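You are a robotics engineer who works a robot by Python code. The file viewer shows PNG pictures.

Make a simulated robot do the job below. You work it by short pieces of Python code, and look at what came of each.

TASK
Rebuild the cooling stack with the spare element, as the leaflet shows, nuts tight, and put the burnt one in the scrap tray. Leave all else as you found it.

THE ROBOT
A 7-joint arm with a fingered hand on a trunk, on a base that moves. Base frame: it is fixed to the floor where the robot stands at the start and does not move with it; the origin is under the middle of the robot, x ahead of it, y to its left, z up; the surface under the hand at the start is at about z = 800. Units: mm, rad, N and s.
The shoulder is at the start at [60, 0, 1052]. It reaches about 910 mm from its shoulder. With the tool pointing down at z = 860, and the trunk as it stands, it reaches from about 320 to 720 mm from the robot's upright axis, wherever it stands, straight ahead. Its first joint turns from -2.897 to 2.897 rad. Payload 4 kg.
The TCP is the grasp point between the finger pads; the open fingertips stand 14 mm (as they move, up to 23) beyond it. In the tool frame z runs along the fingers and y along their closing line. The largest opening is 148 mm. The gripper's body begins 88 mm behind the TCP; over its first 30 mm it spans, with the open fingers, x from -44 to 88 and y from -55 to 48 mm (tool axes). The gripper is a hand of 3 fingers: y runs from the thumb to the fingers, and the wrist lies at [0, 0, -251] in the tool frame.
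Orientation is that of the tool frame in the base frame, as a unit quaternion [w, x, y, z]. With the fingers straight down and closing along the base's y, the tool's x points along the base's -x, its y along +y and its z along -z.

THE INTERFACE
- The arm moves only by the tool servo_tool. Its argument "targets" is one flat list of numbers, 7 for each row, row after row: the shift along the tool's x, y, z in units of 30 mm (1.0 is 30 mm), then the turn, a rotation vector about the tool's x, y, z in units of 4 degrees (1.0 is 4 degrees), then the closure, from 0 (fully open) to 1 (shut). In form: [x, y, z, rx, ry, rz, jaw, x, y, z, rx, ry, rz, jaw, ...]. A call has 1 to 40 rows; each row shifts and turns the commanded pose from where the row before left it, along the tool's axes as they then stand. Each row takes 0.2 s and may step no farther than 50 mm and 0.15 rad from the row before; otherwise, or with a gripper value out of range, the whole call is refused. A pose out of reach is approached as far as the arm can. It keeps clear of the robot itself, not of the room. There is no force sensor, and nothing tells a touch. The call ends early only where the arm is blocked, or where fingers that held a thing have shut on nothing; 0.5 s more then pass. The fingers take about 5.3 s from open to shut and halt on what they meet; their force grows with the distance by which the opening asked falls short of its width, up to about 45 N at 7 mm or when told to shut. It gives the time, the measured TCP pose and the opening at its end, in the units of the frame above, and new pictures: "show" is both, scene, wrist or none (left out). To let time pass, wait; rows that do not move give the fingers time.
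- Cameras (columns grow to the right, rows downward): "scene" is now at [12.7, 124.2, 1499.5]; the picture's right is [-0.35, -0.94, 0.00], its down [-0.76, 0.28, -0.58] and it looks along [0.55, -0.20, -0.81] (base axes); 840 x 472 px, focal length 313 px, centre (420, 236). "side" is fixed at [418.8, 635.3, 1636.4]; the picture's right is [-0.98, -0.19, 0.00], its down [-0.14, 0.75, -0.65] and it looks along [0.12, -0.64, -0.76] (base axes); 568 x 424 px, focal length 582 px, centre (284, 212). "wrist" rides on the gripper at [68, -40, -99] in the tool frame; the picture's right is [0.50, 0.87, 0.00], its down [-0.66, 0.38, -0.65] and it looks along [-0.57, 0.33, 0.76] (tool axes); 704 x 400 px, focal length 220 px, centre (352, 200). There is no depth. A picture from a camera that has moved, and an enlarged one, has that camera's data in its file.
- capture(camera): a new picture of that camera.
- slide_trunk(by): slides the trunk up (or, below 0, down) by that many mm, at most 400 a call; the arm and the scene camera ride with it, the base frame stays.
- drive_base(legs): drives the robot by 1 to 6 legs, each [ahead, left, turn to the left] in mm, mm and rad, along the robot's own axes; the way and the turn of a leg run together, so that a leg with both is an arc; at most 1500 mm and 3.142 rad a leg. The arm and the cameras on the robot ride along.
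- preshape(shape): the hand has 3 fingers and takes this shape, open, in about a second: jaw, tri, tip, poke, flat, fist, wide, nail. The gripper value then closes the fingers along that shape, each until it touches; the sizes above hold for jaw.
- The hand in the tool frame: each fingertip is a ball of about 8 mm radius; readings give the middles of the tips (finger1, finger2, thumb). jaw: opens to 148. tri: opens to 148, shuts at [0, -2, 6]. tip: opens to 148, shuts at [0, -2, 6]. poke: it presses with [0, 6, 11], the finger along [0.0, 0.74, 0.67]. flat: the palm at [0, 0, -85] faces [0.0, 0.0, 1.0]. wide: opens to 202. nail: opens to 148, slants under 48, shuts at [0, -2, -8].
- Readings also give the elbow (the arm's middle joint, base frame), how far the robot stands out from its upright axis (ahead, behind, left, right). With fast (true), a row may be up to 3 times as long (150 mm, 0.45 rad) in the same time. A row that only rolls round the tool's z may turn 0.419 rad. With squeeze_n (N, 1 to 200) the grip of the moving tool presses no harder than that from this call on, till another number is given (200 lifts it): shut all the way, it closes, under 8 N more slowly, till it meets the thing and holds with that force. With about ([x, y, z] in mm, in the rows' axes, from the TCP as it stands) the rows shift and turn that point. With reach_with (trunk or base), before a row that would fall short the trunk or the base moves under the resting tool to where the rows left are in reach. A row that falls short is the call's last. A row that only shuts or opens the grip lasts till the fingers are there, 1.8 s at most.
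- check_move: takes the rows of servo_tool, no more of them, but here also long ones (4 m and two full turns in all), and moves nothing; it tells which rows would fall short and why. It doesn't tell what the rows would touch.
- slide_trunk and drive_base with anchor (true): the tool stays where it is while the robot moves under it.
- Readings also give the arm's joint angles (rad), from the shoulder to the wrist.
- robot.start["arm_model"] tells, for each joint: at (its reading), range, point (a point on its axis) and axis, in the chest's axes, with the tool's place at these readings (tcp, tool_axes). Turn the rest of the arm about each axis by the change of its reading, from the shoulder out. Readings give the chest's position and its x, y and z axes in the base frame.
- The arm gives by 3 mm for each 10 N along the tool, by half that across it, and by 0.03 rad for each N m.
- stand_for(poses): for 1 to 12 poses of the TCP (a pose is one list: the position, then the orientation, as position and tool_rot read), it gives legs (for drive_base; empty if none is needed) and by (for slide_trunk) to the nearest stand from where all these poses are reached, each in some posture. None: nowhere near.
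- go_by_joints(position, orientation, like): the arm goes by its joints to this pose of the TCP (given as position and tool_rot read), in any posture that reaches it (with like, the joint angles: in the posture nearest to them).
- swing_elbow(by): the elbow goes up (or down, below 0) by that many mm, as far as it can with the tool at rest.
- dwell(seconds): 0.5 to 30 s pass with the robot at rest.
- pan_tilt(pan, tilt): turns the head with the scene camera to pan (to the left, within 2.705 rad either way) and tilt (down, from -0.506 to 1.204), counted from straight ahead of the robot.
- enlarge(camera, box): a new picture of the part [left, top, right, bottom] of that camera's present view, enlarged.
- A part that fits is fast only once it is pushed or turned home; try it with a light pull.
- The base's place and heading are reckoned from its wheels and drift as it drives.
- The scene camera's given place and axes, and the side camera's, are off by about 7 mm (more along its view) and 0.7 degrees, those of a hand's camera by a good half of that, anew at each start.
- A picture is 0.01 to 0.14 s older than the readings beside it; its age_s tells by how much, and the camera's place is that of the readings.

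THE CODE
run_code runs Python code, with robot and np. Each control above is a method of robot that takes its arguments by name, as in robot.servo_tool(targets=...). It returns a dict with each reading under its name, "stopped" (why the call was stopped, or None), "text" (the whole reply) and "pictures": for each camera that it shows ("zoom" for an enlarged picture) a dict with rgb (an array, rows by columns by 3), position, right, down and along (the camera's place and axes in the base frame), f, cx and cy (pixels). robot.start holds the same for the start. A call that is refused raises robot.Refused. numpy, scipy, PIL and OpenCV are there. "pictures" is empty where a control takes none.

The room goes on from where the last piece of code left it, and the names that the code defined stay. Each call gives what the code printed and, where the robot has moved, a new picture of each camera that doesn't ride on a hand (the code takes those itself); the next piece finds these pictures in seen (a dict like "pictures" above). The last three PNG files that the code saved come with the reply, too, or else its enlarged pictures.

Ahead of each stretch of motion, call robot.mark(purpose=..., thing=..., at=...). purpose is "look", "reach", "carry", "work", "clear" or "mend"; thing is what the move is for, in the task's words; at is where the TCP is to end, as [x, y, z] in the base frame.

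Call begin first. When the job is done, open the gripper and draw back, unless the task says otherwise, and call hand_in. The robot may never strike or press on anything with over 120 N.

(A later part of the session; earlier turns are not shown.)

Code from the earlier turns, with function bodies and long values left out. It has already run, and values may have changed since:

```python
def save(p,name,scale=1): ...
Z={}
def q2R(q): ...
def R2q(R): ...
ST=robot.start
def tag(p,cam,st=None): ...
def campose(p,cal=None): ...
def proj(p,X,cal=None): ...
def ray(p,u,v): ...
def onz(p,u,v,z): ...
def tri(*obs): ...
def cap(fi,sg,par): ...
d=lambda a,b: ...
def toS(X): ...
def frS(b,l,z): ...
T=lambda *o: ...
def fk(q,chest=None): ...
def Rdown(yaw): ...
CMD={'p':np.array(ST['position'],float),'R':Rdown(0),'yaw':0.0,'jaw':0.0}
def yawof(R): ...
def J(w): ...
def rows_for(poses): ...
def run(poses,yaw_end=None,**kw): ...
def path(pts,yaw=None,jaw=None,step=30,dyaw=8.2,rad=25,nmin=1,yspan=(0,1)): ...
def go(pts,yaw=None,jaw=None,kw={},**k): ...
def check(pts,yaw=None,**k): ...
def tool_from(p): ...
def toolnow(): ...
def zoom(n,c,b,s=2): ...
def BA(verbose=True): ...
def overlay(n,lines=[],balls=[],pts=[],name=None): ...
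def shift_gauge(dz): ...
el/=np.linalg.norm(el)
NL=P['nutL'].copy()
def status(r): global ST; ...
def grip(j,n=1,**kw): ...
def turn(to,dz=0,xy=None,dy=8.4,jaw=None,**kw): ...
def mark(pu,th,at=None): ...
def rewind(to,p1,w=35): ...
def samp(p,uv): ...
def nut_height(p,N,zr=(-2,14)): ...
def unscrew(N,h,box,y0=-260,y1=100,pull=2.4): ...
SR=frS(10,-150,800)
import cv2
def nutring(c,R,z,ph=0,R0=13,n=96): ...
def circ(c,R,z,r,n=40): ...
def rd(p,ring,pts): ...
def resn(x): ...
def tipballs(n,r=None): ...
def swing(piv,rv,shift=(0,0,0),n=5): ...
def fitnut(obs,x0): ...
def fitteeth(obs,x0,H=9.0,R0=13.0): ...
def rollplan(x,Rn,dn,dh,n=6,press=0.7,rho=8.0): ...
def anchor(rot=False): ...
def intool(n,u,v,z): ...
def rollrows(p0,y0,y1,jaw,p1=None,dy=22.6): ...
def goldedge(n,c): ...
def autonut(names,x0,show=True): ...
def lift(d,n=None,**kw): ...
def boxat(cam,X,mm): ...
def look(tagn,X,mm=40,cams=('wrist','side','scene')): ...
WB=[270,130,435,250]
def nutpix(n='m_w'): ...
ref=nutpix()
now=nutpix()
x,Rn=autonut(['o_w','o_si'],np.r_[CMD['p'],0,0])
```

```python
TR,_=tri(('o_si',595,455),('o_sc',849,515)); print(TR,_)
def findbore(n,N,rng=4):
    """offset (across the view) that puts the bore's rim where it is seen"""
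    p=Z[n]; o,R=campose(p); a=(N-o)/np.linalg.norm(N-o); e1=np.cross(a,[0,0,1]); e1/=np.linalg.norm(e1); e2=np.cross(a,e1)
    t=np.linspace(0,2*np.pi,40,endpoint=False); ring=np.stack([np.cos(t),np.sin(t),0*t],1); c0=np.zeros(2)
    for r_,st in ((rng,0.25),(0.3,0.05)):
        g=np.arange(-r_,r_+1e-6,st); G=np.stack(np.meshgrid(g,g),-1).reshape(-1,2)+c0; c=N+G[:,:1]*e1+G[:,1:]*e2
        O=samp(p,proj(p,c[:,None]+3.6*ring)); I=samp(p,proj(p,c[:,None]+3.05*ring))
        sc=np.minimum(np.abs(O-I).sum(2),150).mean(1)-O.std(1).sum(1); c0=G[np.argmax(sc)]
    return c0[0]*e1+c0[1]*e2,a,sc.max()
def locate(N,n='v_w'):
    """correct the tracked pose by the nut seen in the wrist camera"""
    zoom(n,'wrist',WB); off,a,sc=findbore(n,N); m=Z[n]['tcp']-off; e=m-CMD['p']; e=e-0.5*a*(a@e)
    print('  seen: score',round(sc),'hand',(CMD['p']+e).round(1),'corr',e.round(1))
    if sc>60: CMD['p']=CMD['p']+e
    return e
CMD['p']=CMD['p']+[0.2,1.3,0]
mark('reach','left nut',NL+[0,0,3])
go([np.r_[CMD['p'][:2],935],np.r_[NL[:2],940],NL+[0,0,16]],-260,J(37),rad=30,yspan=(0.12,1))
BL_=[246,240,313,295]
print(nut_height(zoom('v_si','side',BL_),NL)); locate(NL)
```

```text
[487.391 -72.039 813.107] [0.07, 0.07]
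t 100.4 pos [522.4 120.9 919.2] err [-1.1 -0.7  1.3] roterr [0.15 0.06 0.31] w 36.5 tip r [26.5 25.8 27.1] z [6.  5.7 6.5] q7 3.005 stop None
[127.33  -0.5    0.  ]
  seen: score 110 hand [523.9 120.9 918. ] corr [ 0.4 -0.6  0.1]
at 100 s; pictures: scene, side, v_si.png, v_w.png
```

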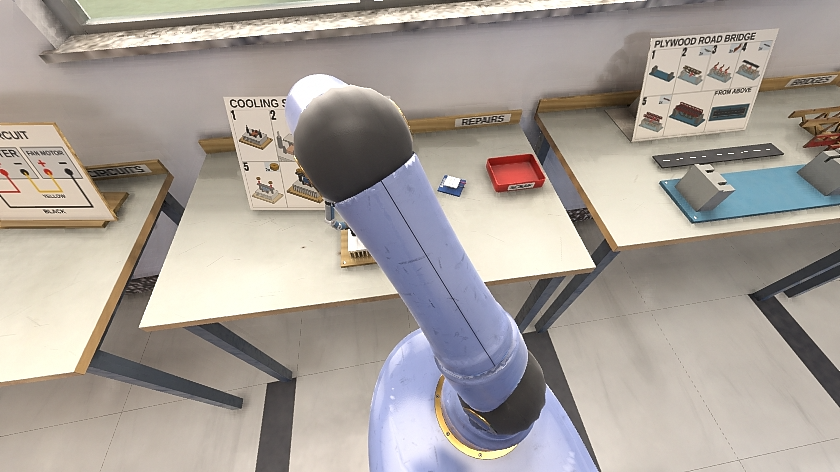

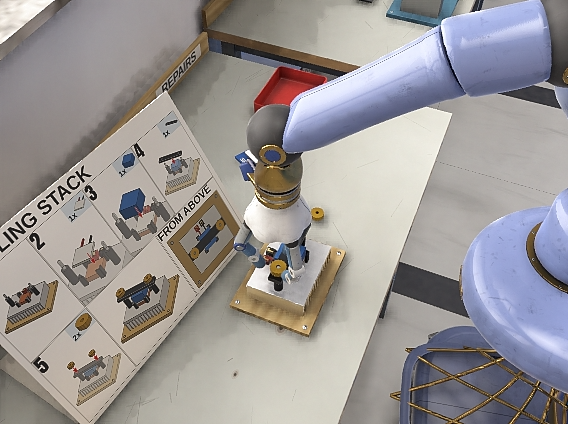

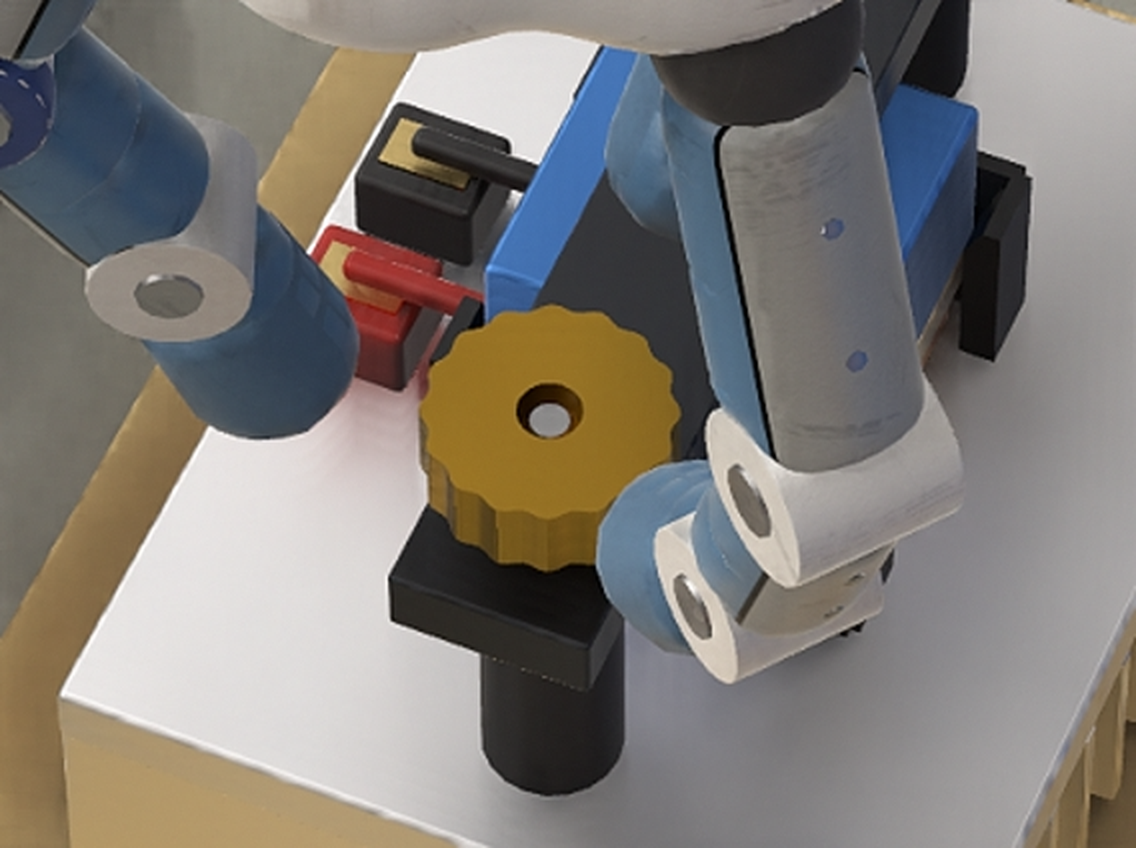

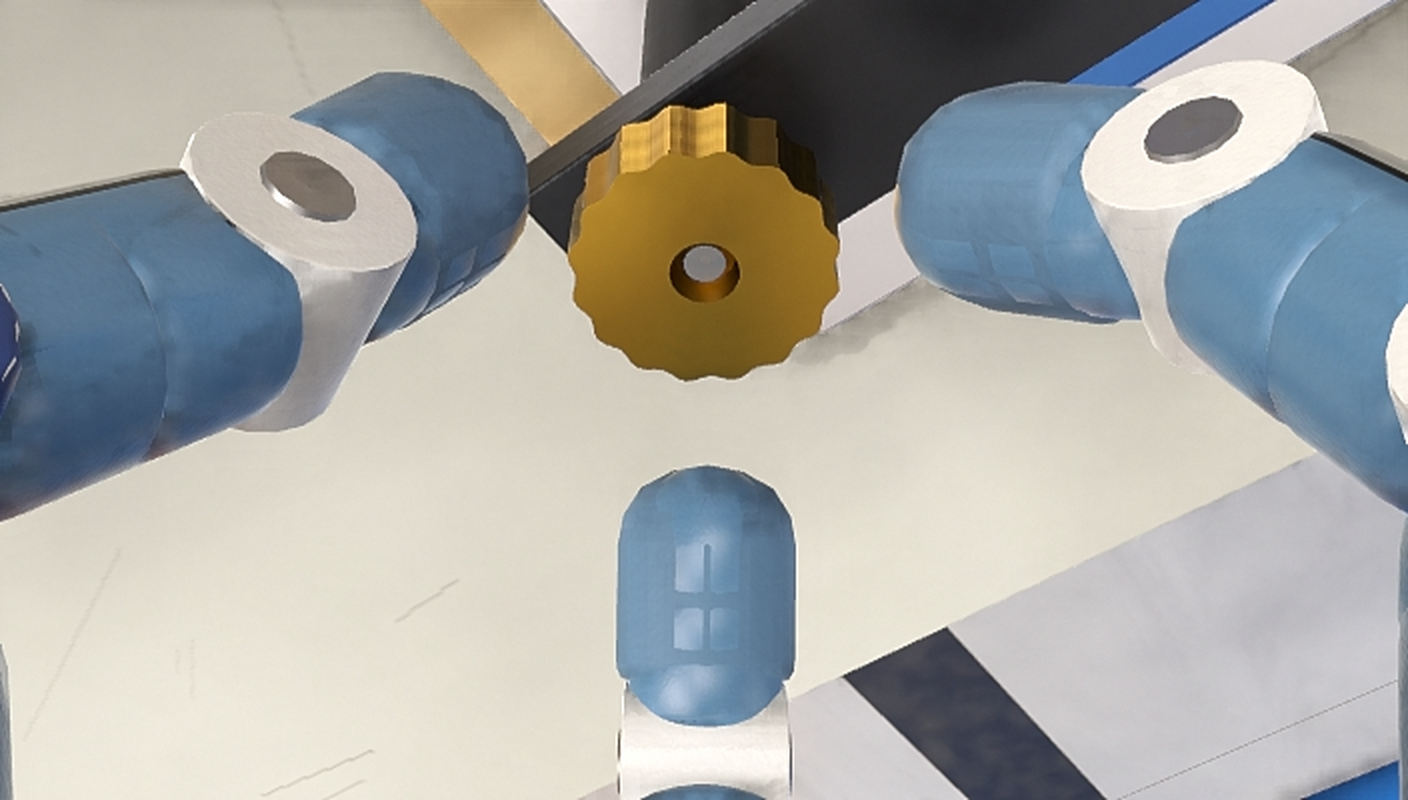

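```python
go([NL+[0,0,2.8]],-255,step=7)
mark('work','left nut',NL+[0,0,7])
grip(1,1,squeeze_n=25)
p0=CMD['p'].copy()
run(rollrows(p0,-255,-231,1,dy=8)+rollrows(p0,-231,121,1,p0+[0,0,1.0]),121)
hs=[-0.5,nut_height(zoom('v_si','side',BL_),NL)[1]]; print(hs)
def stroke(N,h,box,y0,y1,dz,sq,g=2.2):
    rewind(y0,N+[0,0,g+h]); e=locate(N+[0,0,h+0.3]); tg=N+[0,0,g+h]
    run([(tg,CMD['R'],1),(tg,CMD['R'],1)],squeeze_n=sq)
    run(rollrows(tg,y0,y1,1,tg+[0,0,dz]),y1)
    b=nut_height(zoom('v_si','side',box),N); print('height',b); return b[1]
for k in range(2):
    if abs(hs[-1]-hs[-2]-1.04)>0.3: break
    hs.append(stroke(NL,hs[-1],BL_,-255,121,1.0,18))
print(hs); zoom('m_w','wrist',WB)
```

```text
t 101.4 pos [523.  121.9 905.2] err [-0.4  0.3  0.5] roterr [0.16 0.05 0.26] w 36.5 tip r [26.5 25.8 27.1] z [6.  5.7 6.5] q7 2.887 stop None
t 102.9 pos [523.4 121.2 903.7] err [-0.1 -0.4 -1. ] roterr [0.06 0.02 0.16] w 19.7 tip r [18.1 16.9 17.3] z [4.8 4.6 5.8] q7 2.889 stop None
t 107.3 pos [523.2 121.1 905. ] err [-0.3 -0.5 -0.7] roterr [ 0.12 -0.23  0.26] w 19.7 tip r [17.  16.2 17.3] z [4.8 5.2 5.8] q7 -2.899 stop None
[-0.5, np.float64(0.5)]
t 112.2 pos [521.8 122.9 903.9] err [-1.7  1.4 -0.6] roterr [-0.17 -0.11 -0.33] w 36.3 tip r [25.8 25.  25.9] z [5.8 5.2 6.4] q7 2.894 stop None
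  seen: score 108 hand [522.5 121.2 903.8] corr [-1.  -0.4 -0.8]
t 113.0 pos [523.3 121.4 904.2] err [-0.2 -0.2 -0.4] roterr [-0.22 -0.   -0.01] w 21.8 tip r [18.7 20.  19.1] z [6.7 5.8 5.8] q7 2.892 stop None
t 116.9 pos [523.5 123.5 905.3] err [-0.   1.9 -0.2] roterr [-0.33 -0.03  0.61] w 21.8 tip r [17.9 17.6 16.7] z [6.2 5.2 5.1] q7 -2.906 stop None
height [126.66   1.6    0.2 ]
t 121.8 pos [525.4 122.5 905.8] err [1.9 0.9 0.1] roterr [ 0.01 -0.25  0.07] w 34.0 tip r [25.6 24.9 24.7] z [5.7 5.6 6.1] q7 2.896 stop None
  seen: score 112 hand [524.  122.1 906. ] corr [0.5 0.6 0.4]
t 123.1 pos [524.1 120.8 906.9] err [ 0.6 -0.8  1.2] roterr [ 0.11 -0.2   0.15] w 19.7 tip r [17.8 17.9 17.1] z [6.5 5.9 6.1] q7 2.892 stop None
t 126.9 pos [523.3 120.8 907. ] err [-0.2 -0.8  0.3] roterr [-0.26 -0.3   0.2 ] w 19.3 tip r [16.5 17.7 17.1] z [5.8 4.8 6.1] q7 -2.902 stop None
height [122.71   2.65   0.2 ]
[-0.5, np.float64(0.5), np.float64(1.6), np.float64(2.65)]
at 127 s; pictures: scene, side, v_w.png, v_si.png, m_w.png
```

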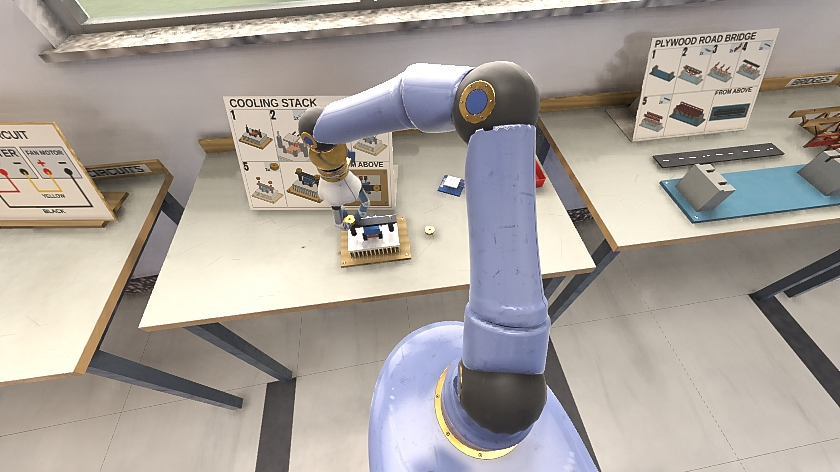

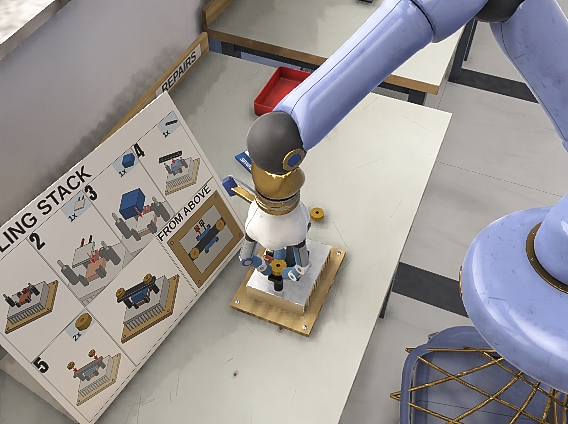

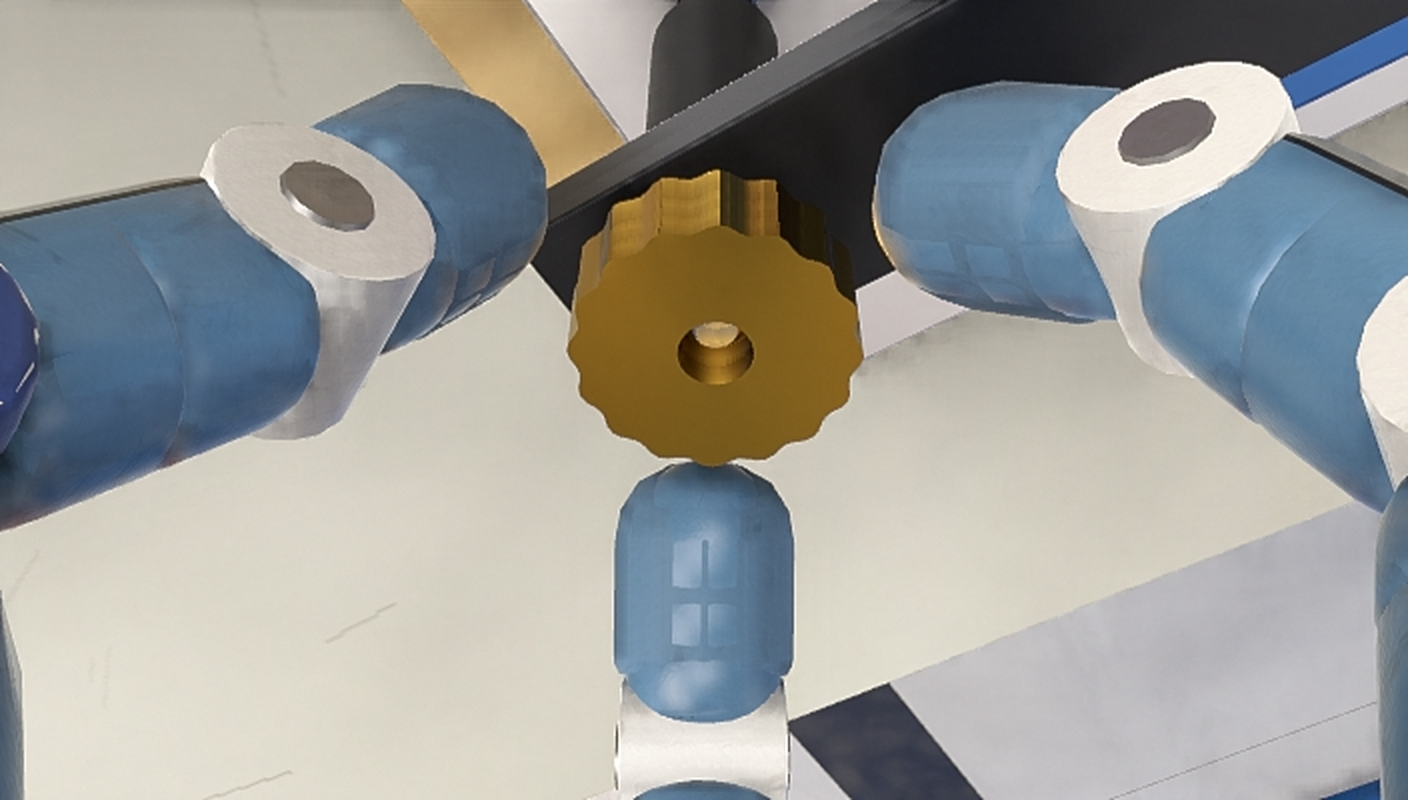

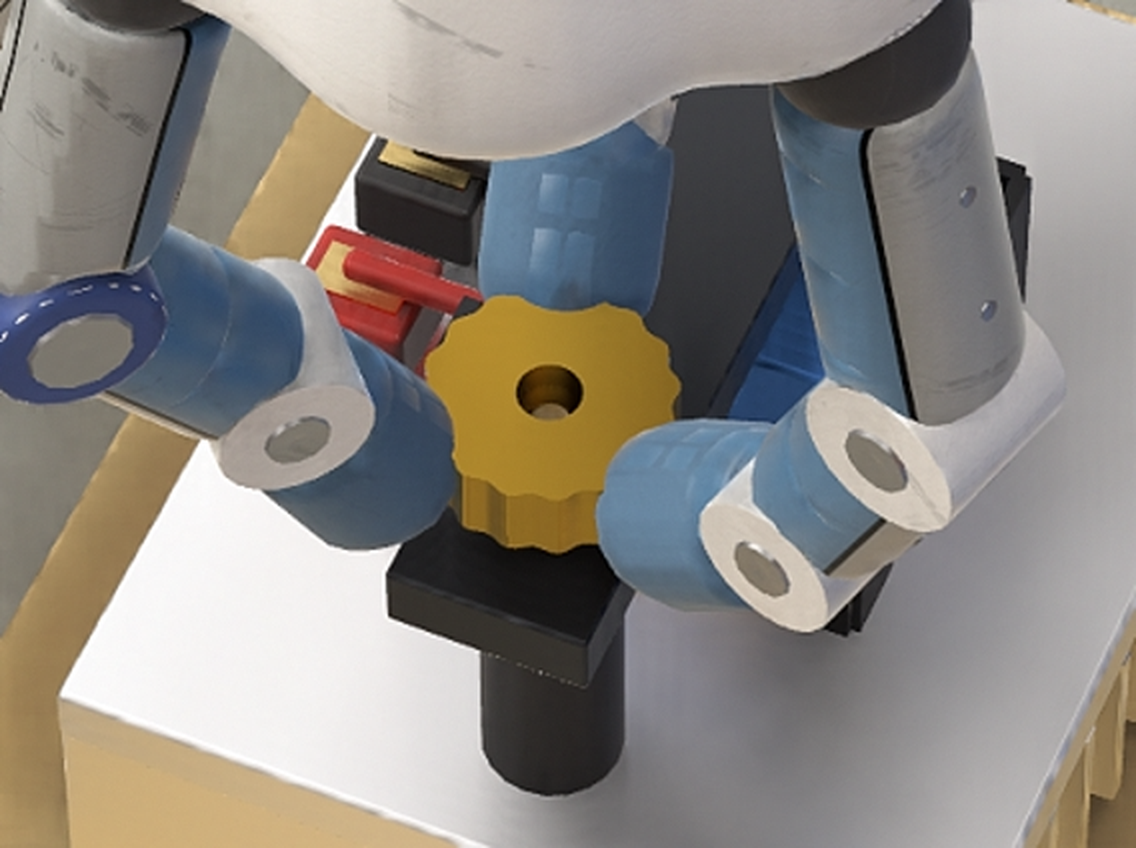

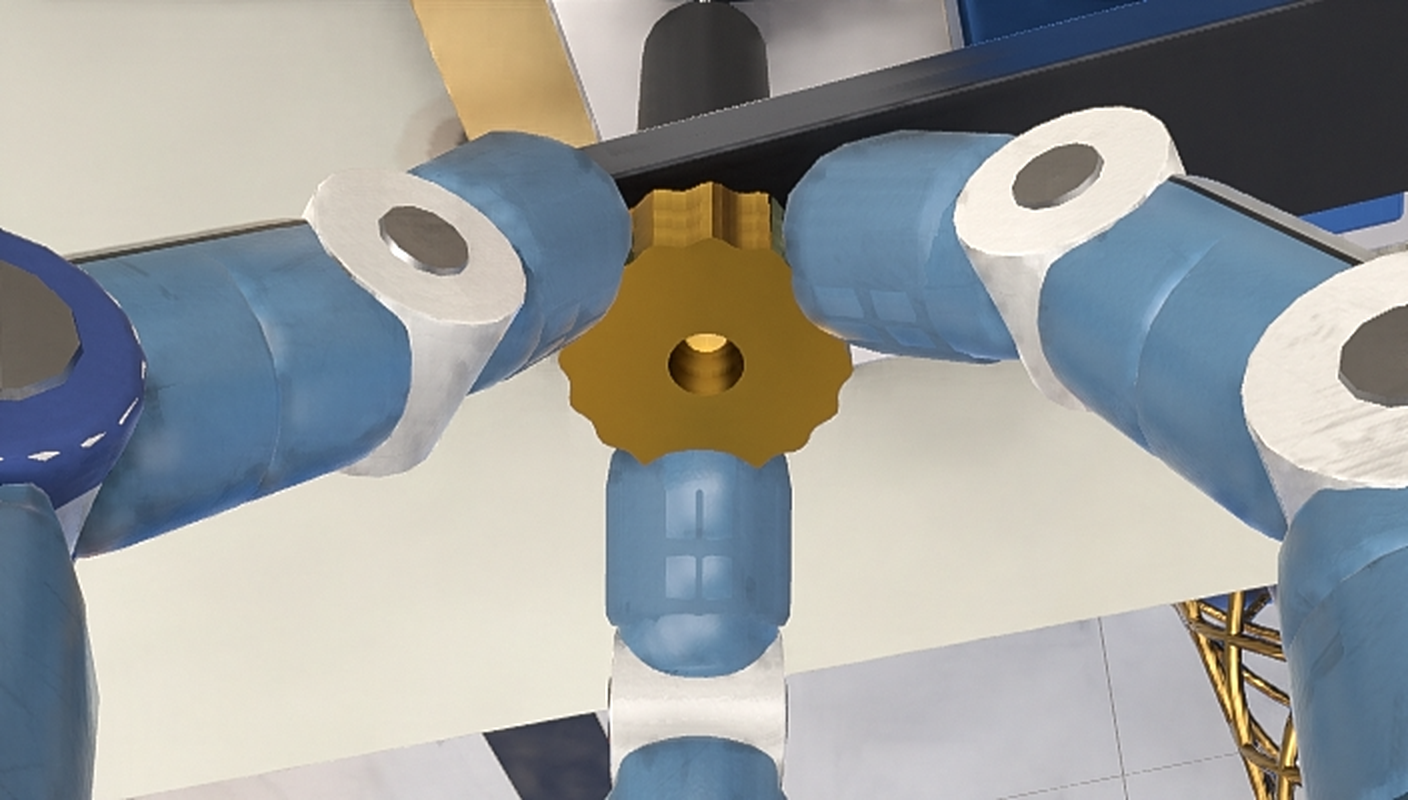

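```python
hs.append(stroke(NL,hs[-1],BL_,-258,124,1.4,18,g=0.8)); zoom('m_w','wrist',WB); look('m',CMD['p'],cams=('side','scene'))
x,Rn=autonut(['m_w','m_si'],np.r_[NL+[0,0,hs[-1]],0,0]); print(nutpix())
```

```text
t 131.8 pos [522.9 122.5 907.4] err [-0.6  0.9  2.1] roterr [ 0.32  0.08 -0.19] w 35.6 tip r [24.3 25.4 25.1] z [6.6 4.8 6. ] q7 2.93 stop None
  seen: score 117 hand [523.6 122.  906.2] corr [0.1 0.5 0.8]
t 133.3 pos [522.3 122.1 905.2] err [-1.2  0.5 -0.1] roterr [0.28 0.09 0.27] w 20.5 tip r [16.5 16.9 16.9] z [6.3 5.4 4.8] q7 2.923 stop None
t 137.3 pos [522.3 119.8 905.9] err [-1.2 -1.8 -0.8] roterr [-0.08 -0.01  0.24] w 20.6 tip r [16.1 16.4 17.2] z [5.1 4.7 6. ] q7 -2.967 stop None
height [129.52   4.3   -0.4 ]
top [523.2 121.  905.6] axis [ 0.018 -0.009  1.   ] tilt 1.2 phase 13.3 foot [522.9 121.1 891.6] from tcp [ 0.9  1.2 -0.4] inl 0.32
 tips in nut frame (r,z) [(17.3, -4.5), (16.6, -4.7), (15.9, -5.5)]
[694.5 341.3 244.9]
at 137 s; pictures: scene, side, m_sc.png, m_w.png, m_si.png
```

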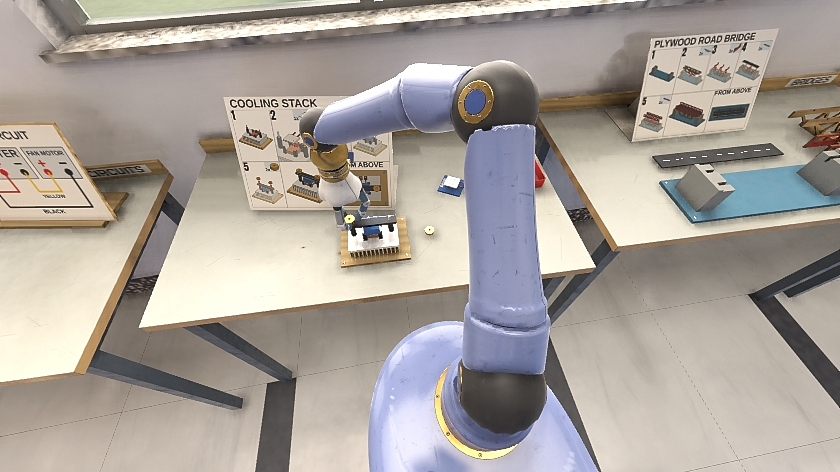

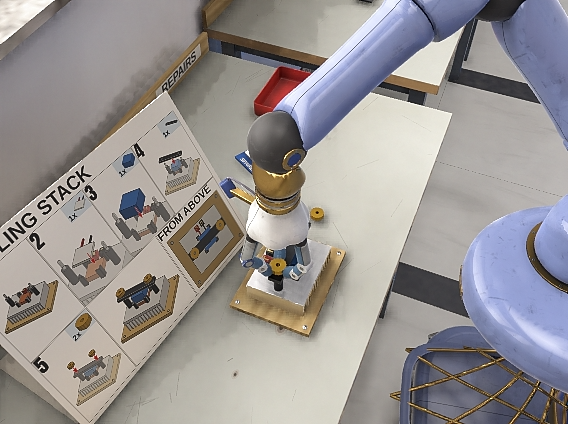

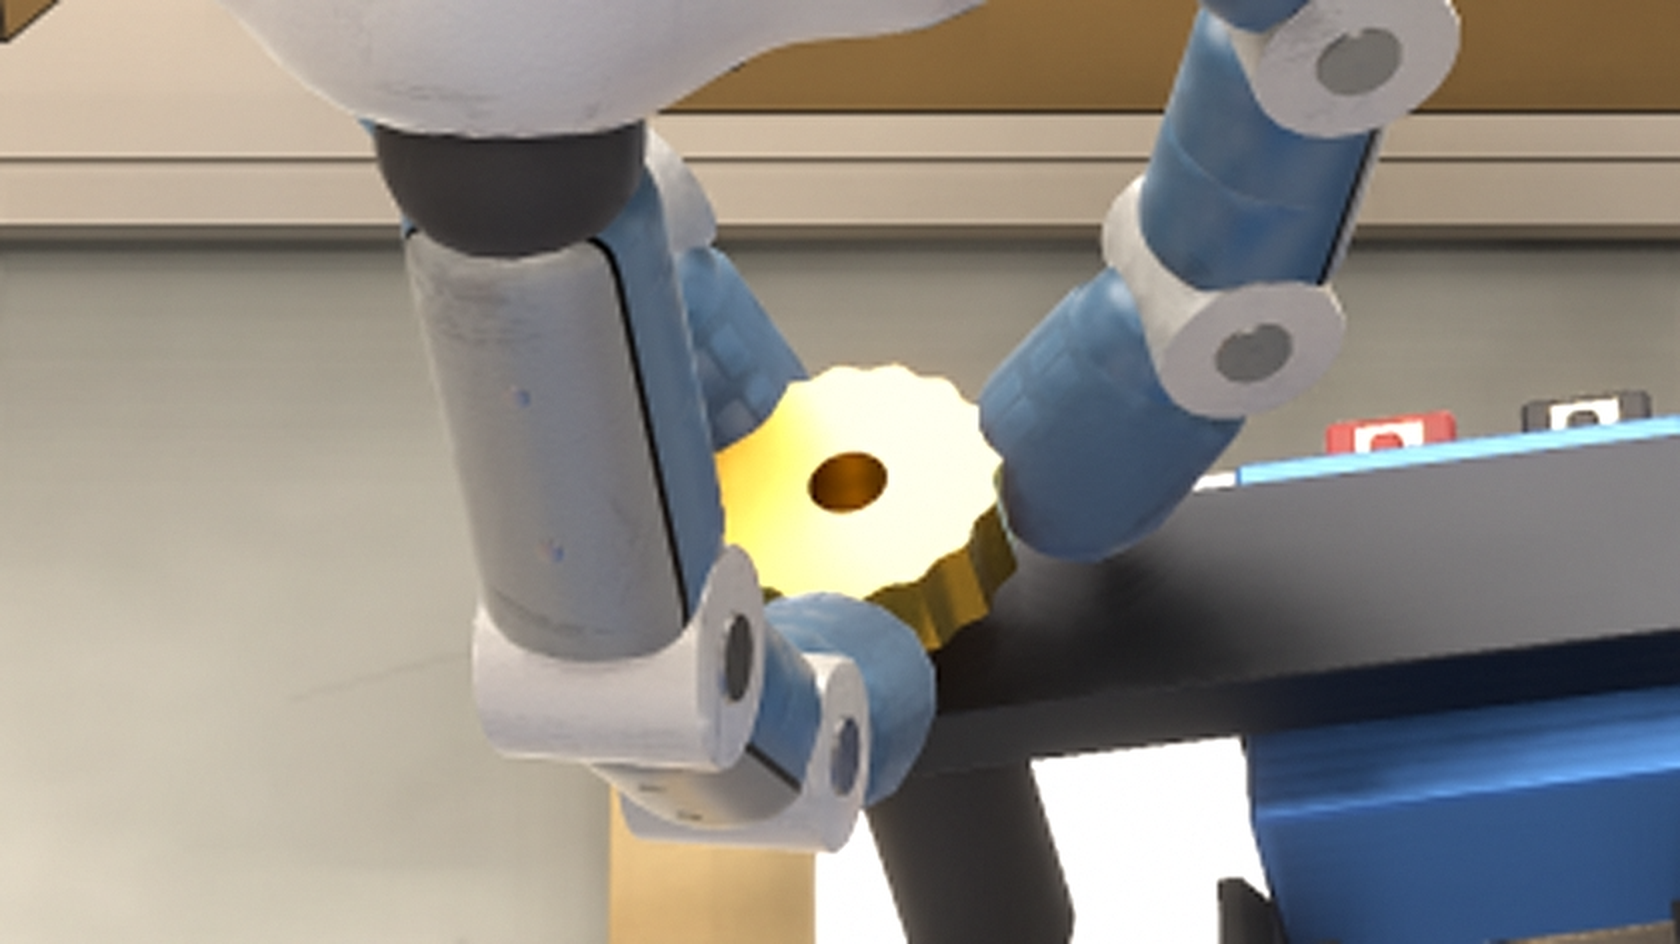

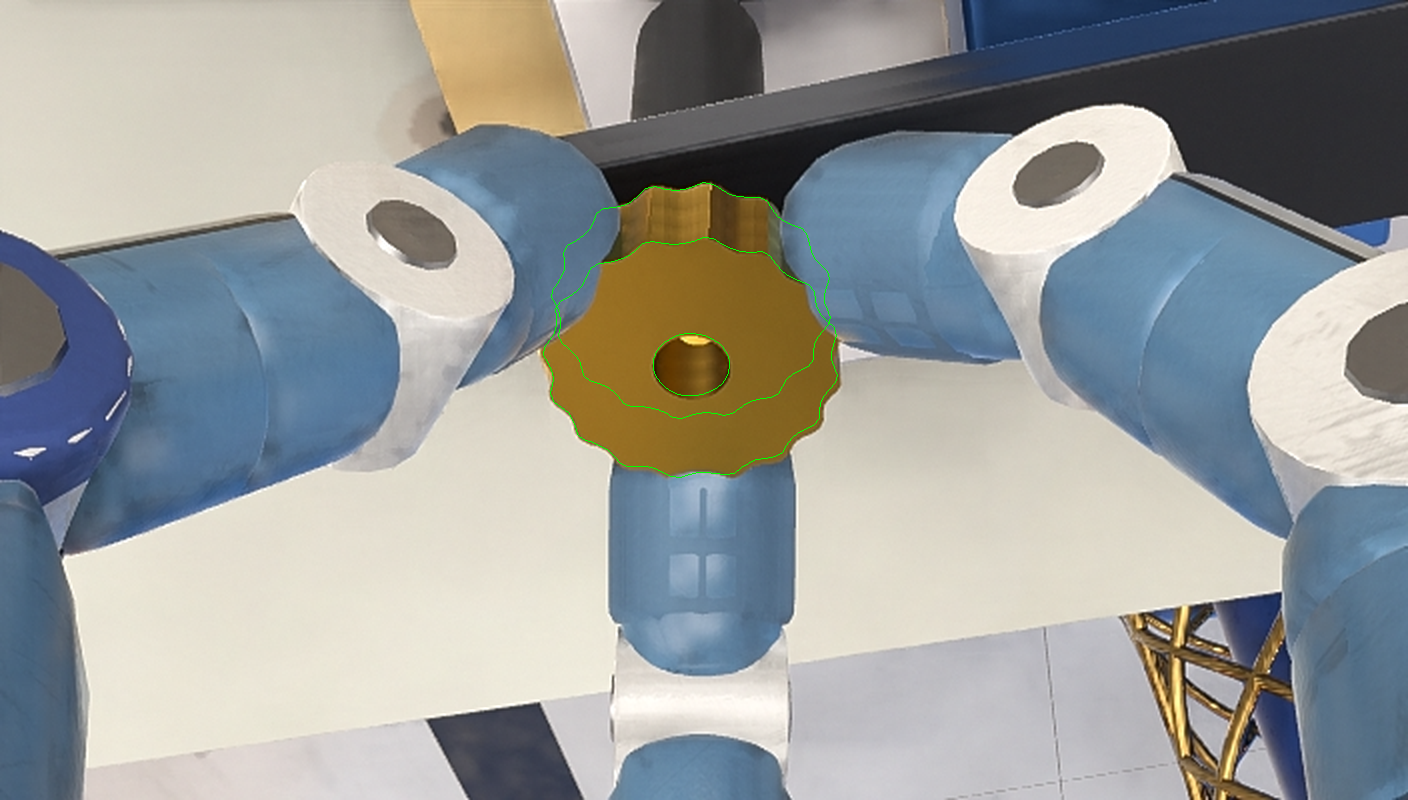

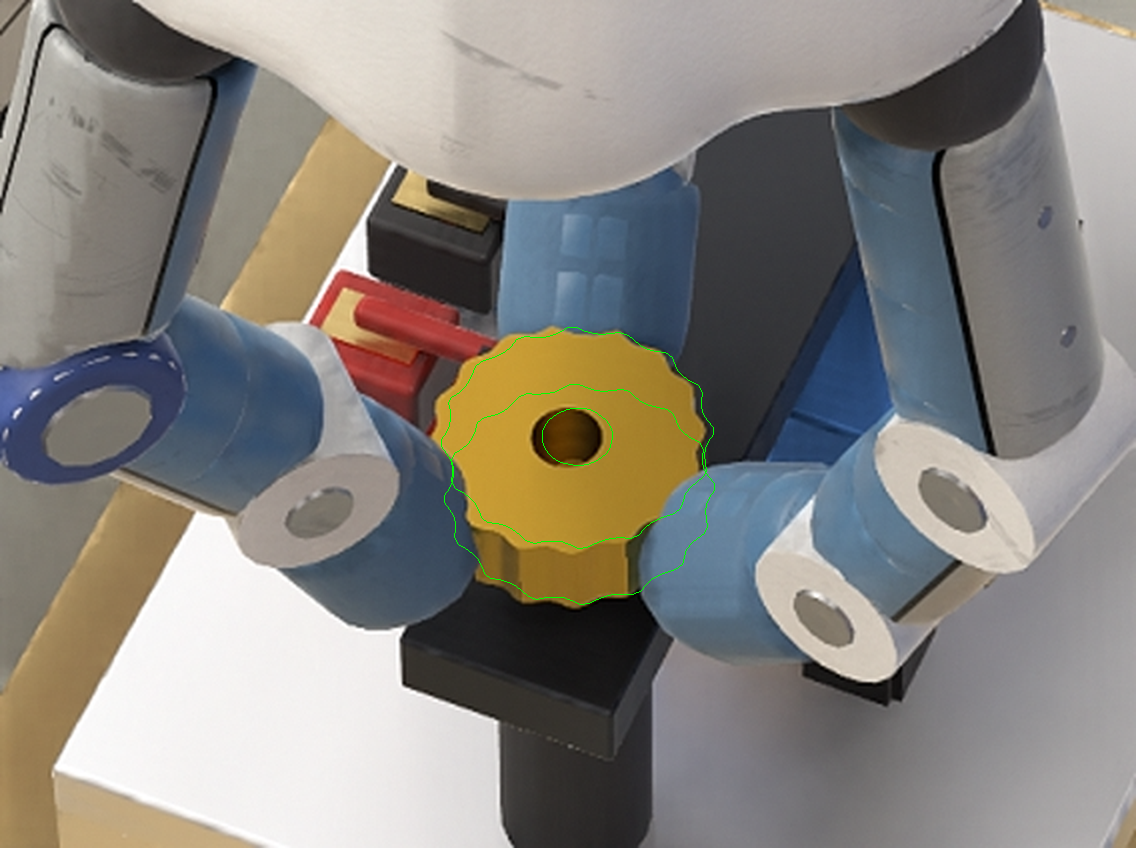

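```python
SL=frS(-10,150,800)
mark('carry','left nut',SL+[0,0,15])
ref=nutpix(); p0=CMD['p'].copy()
run([(p0+[0.3,0.4,z],CMD['R'],1) for z in (0.2,1.2,2.6,4.5)],squeeze_n=8)
zoom('m_w','wrist',WB); now=nutpix(); h=nut_height(zoom('v_si','side',BL_),NL); print(ref,now,h)
if np.abs(ref-now).max()<14 and h[1]>7:
    ref=now; lift(7,4); zoom('m_w','wrist',WB); now=nutpix(); print(now)
look('m',CMD['p'],cams=('side','scene'))
x,Rn=autonut(['m_w','m_si'],np.r_[CMD['p'],0,0])
```

```text
t 138.6 pos [523.6 121.3 910.4] err [-0.2 -0.7 -0.8] roterr [-0.27 -0.05  0.26] w 21.1 tip r [16.5 17.8 19.3] z [7.3 5.7 5.9] q7 -2.93 stop None
[694.5 341.3 244.9] [694.3 336.2 247.1] [100.43   7.9   -0.4 ]
t 139.7 pos [524.2 122.6 918.2] err [ 0.4  0.6 -0.1] roterr [-0.05 -0.01  0.2 ] w 21.7 tip r [17.1 17.8 19.3] z [6.  5.7 5.9] q7 -2.937 stop None
[691.4 336.2 247.2]
top [525.2 123.7 918. ] axis [-0.032  0.017  0.999] tilt 2.1 phase 12.4 foot [525.6 123.5 904. ] from tcp [ 0.9  1.1 -0.2] inl 0.37
 tips in nut frame (r,z) [(18.0, -6.2), (18.3, -4.9), (17.8, -6.1)]
at 140 s; pictures: scene, side, m_sc.png, m_w.png, m_si.png
```

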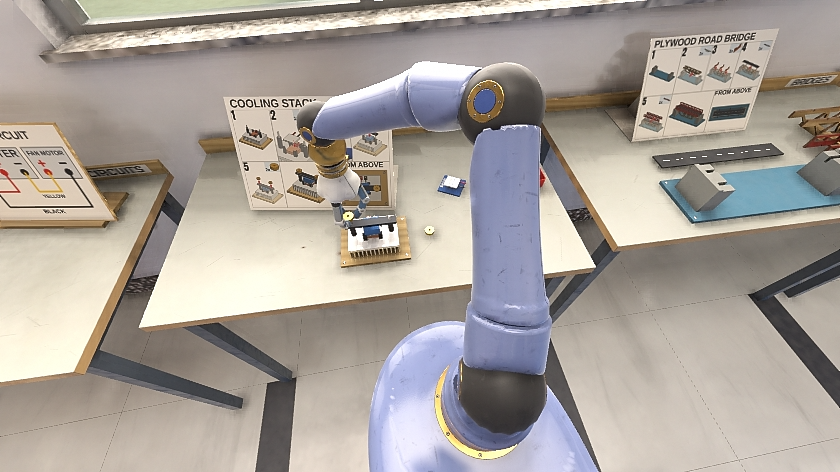

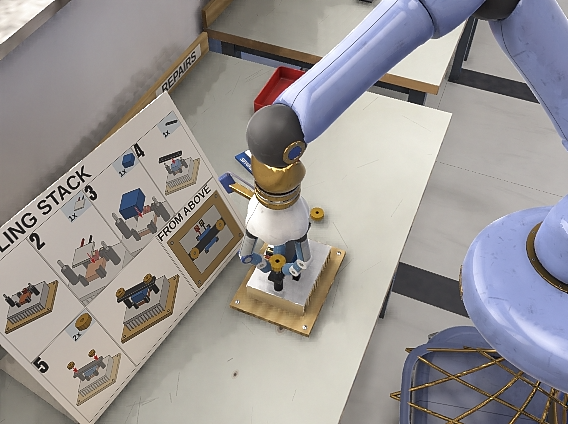

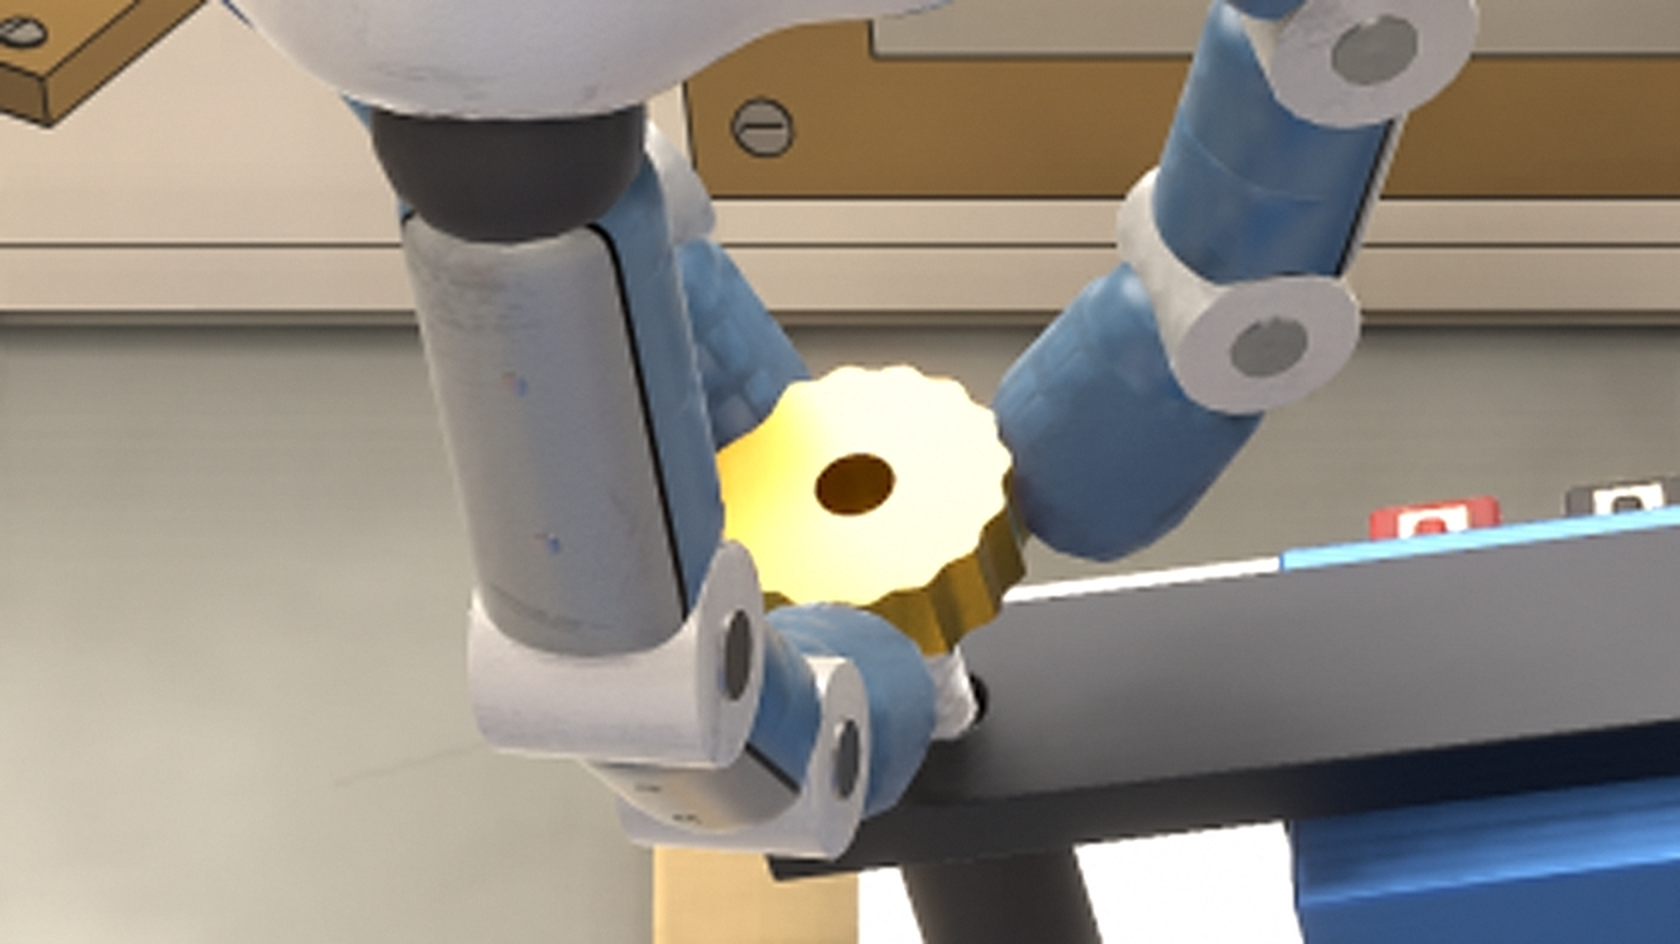

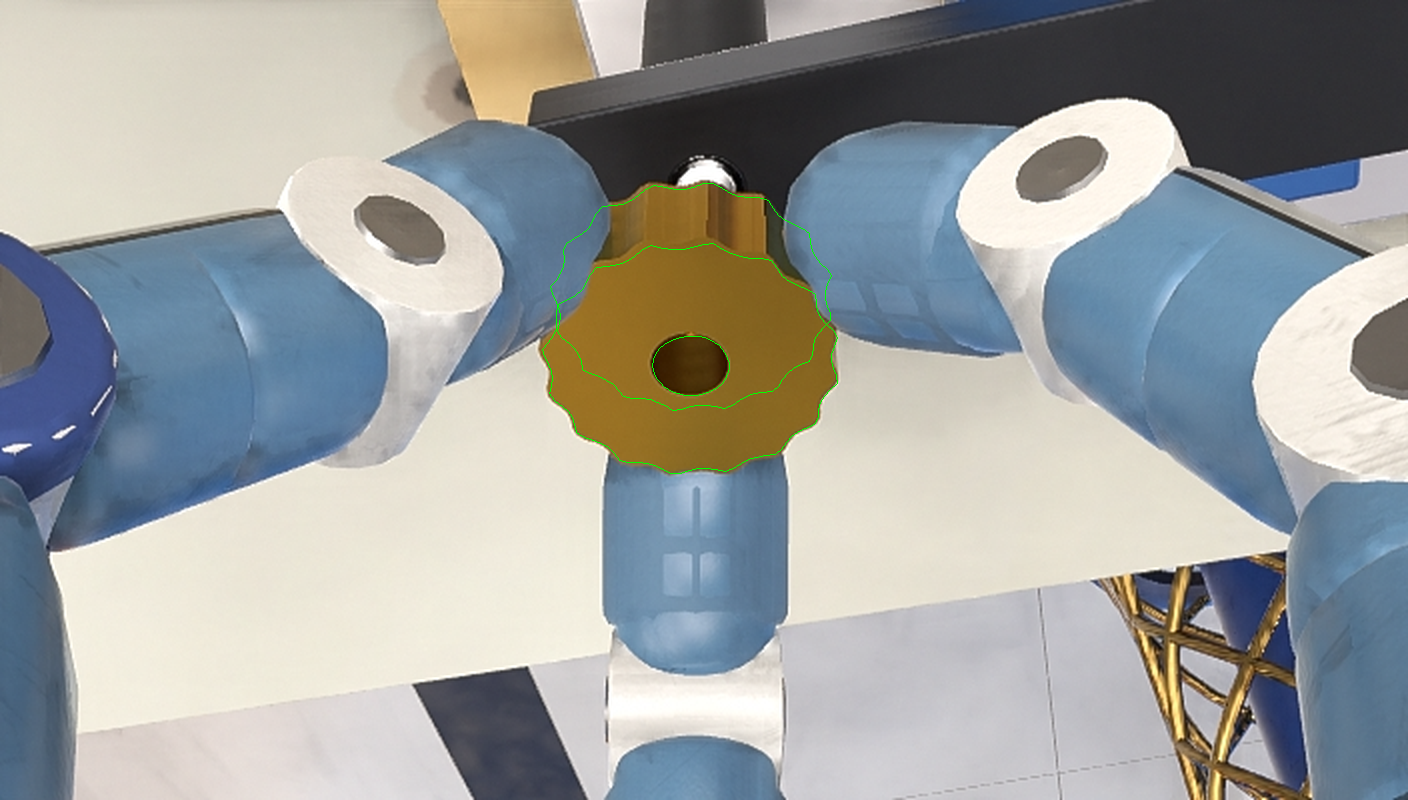

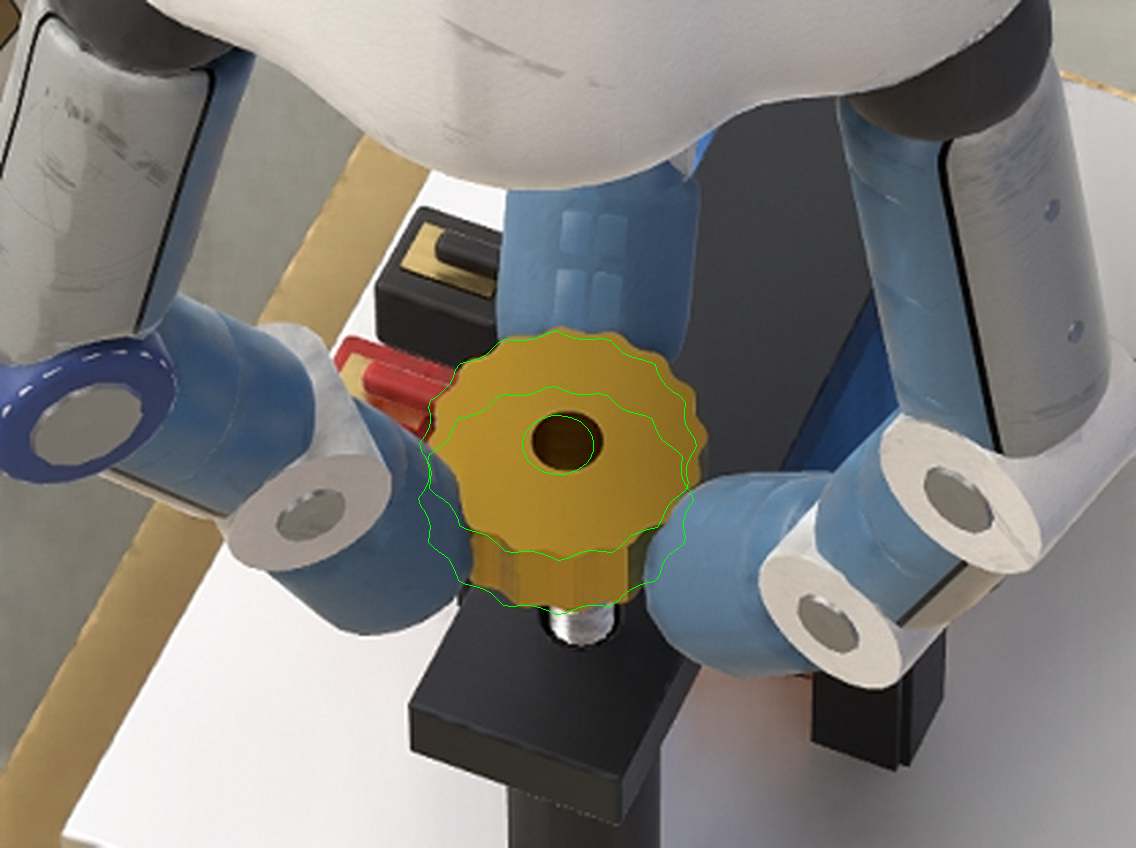

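```python
SL=TR-80*el; SL[2]=800
mark('carry','left nut',SL+[0,0,15])
p0=CMD['p'].copy(); off=np.array([0.9,0.5,0])
ps,y=path([np.r_[p0[:2],936],np.r_[(TR-off)[:2],932],SL-off+[0,0,70],SL-off+[0,0,22]],80,step=28,rad=40)
ps+=[(SL-off+[0,0,z],Rdown(80),1) for z in (19,16.5,14.6)]
run(ps,80)
zoom('m_w','wrist',WB); print(nutpix()); look('m',CMD['p'],cams=('side','scene'))
x,Rn=autonut(['m_w','m_si'],np.r_[CMD['p'],0,0])
```

```text
t 144.1 pos [ 470.  -151.6  814.7] err [ 1.1 -1.   0.1] roterr [0.17 0.01 0.24] w 21.8 tip r [17.1 17.2 19.3] z [6.  5.7 5.9] q7 -2.649 stop None
[690.1 336.7 248.2]
top [ 471.7 -151.5  814.3] axis [ 0.014 -0.017  1.   ] tilt 1.3 phase 13.1 foot [ 471.5 -151.3  800.3] from tcp [ 1.7  0.1 -0.5] inl 0.39
 tips in nut frame (r,z) [(18.2, -5.5), (17.5, -5.6), (17.8, -5.1)]
at 144 s; pictures: scene, side, m_sc.png, m_w.png, m_si.png
```

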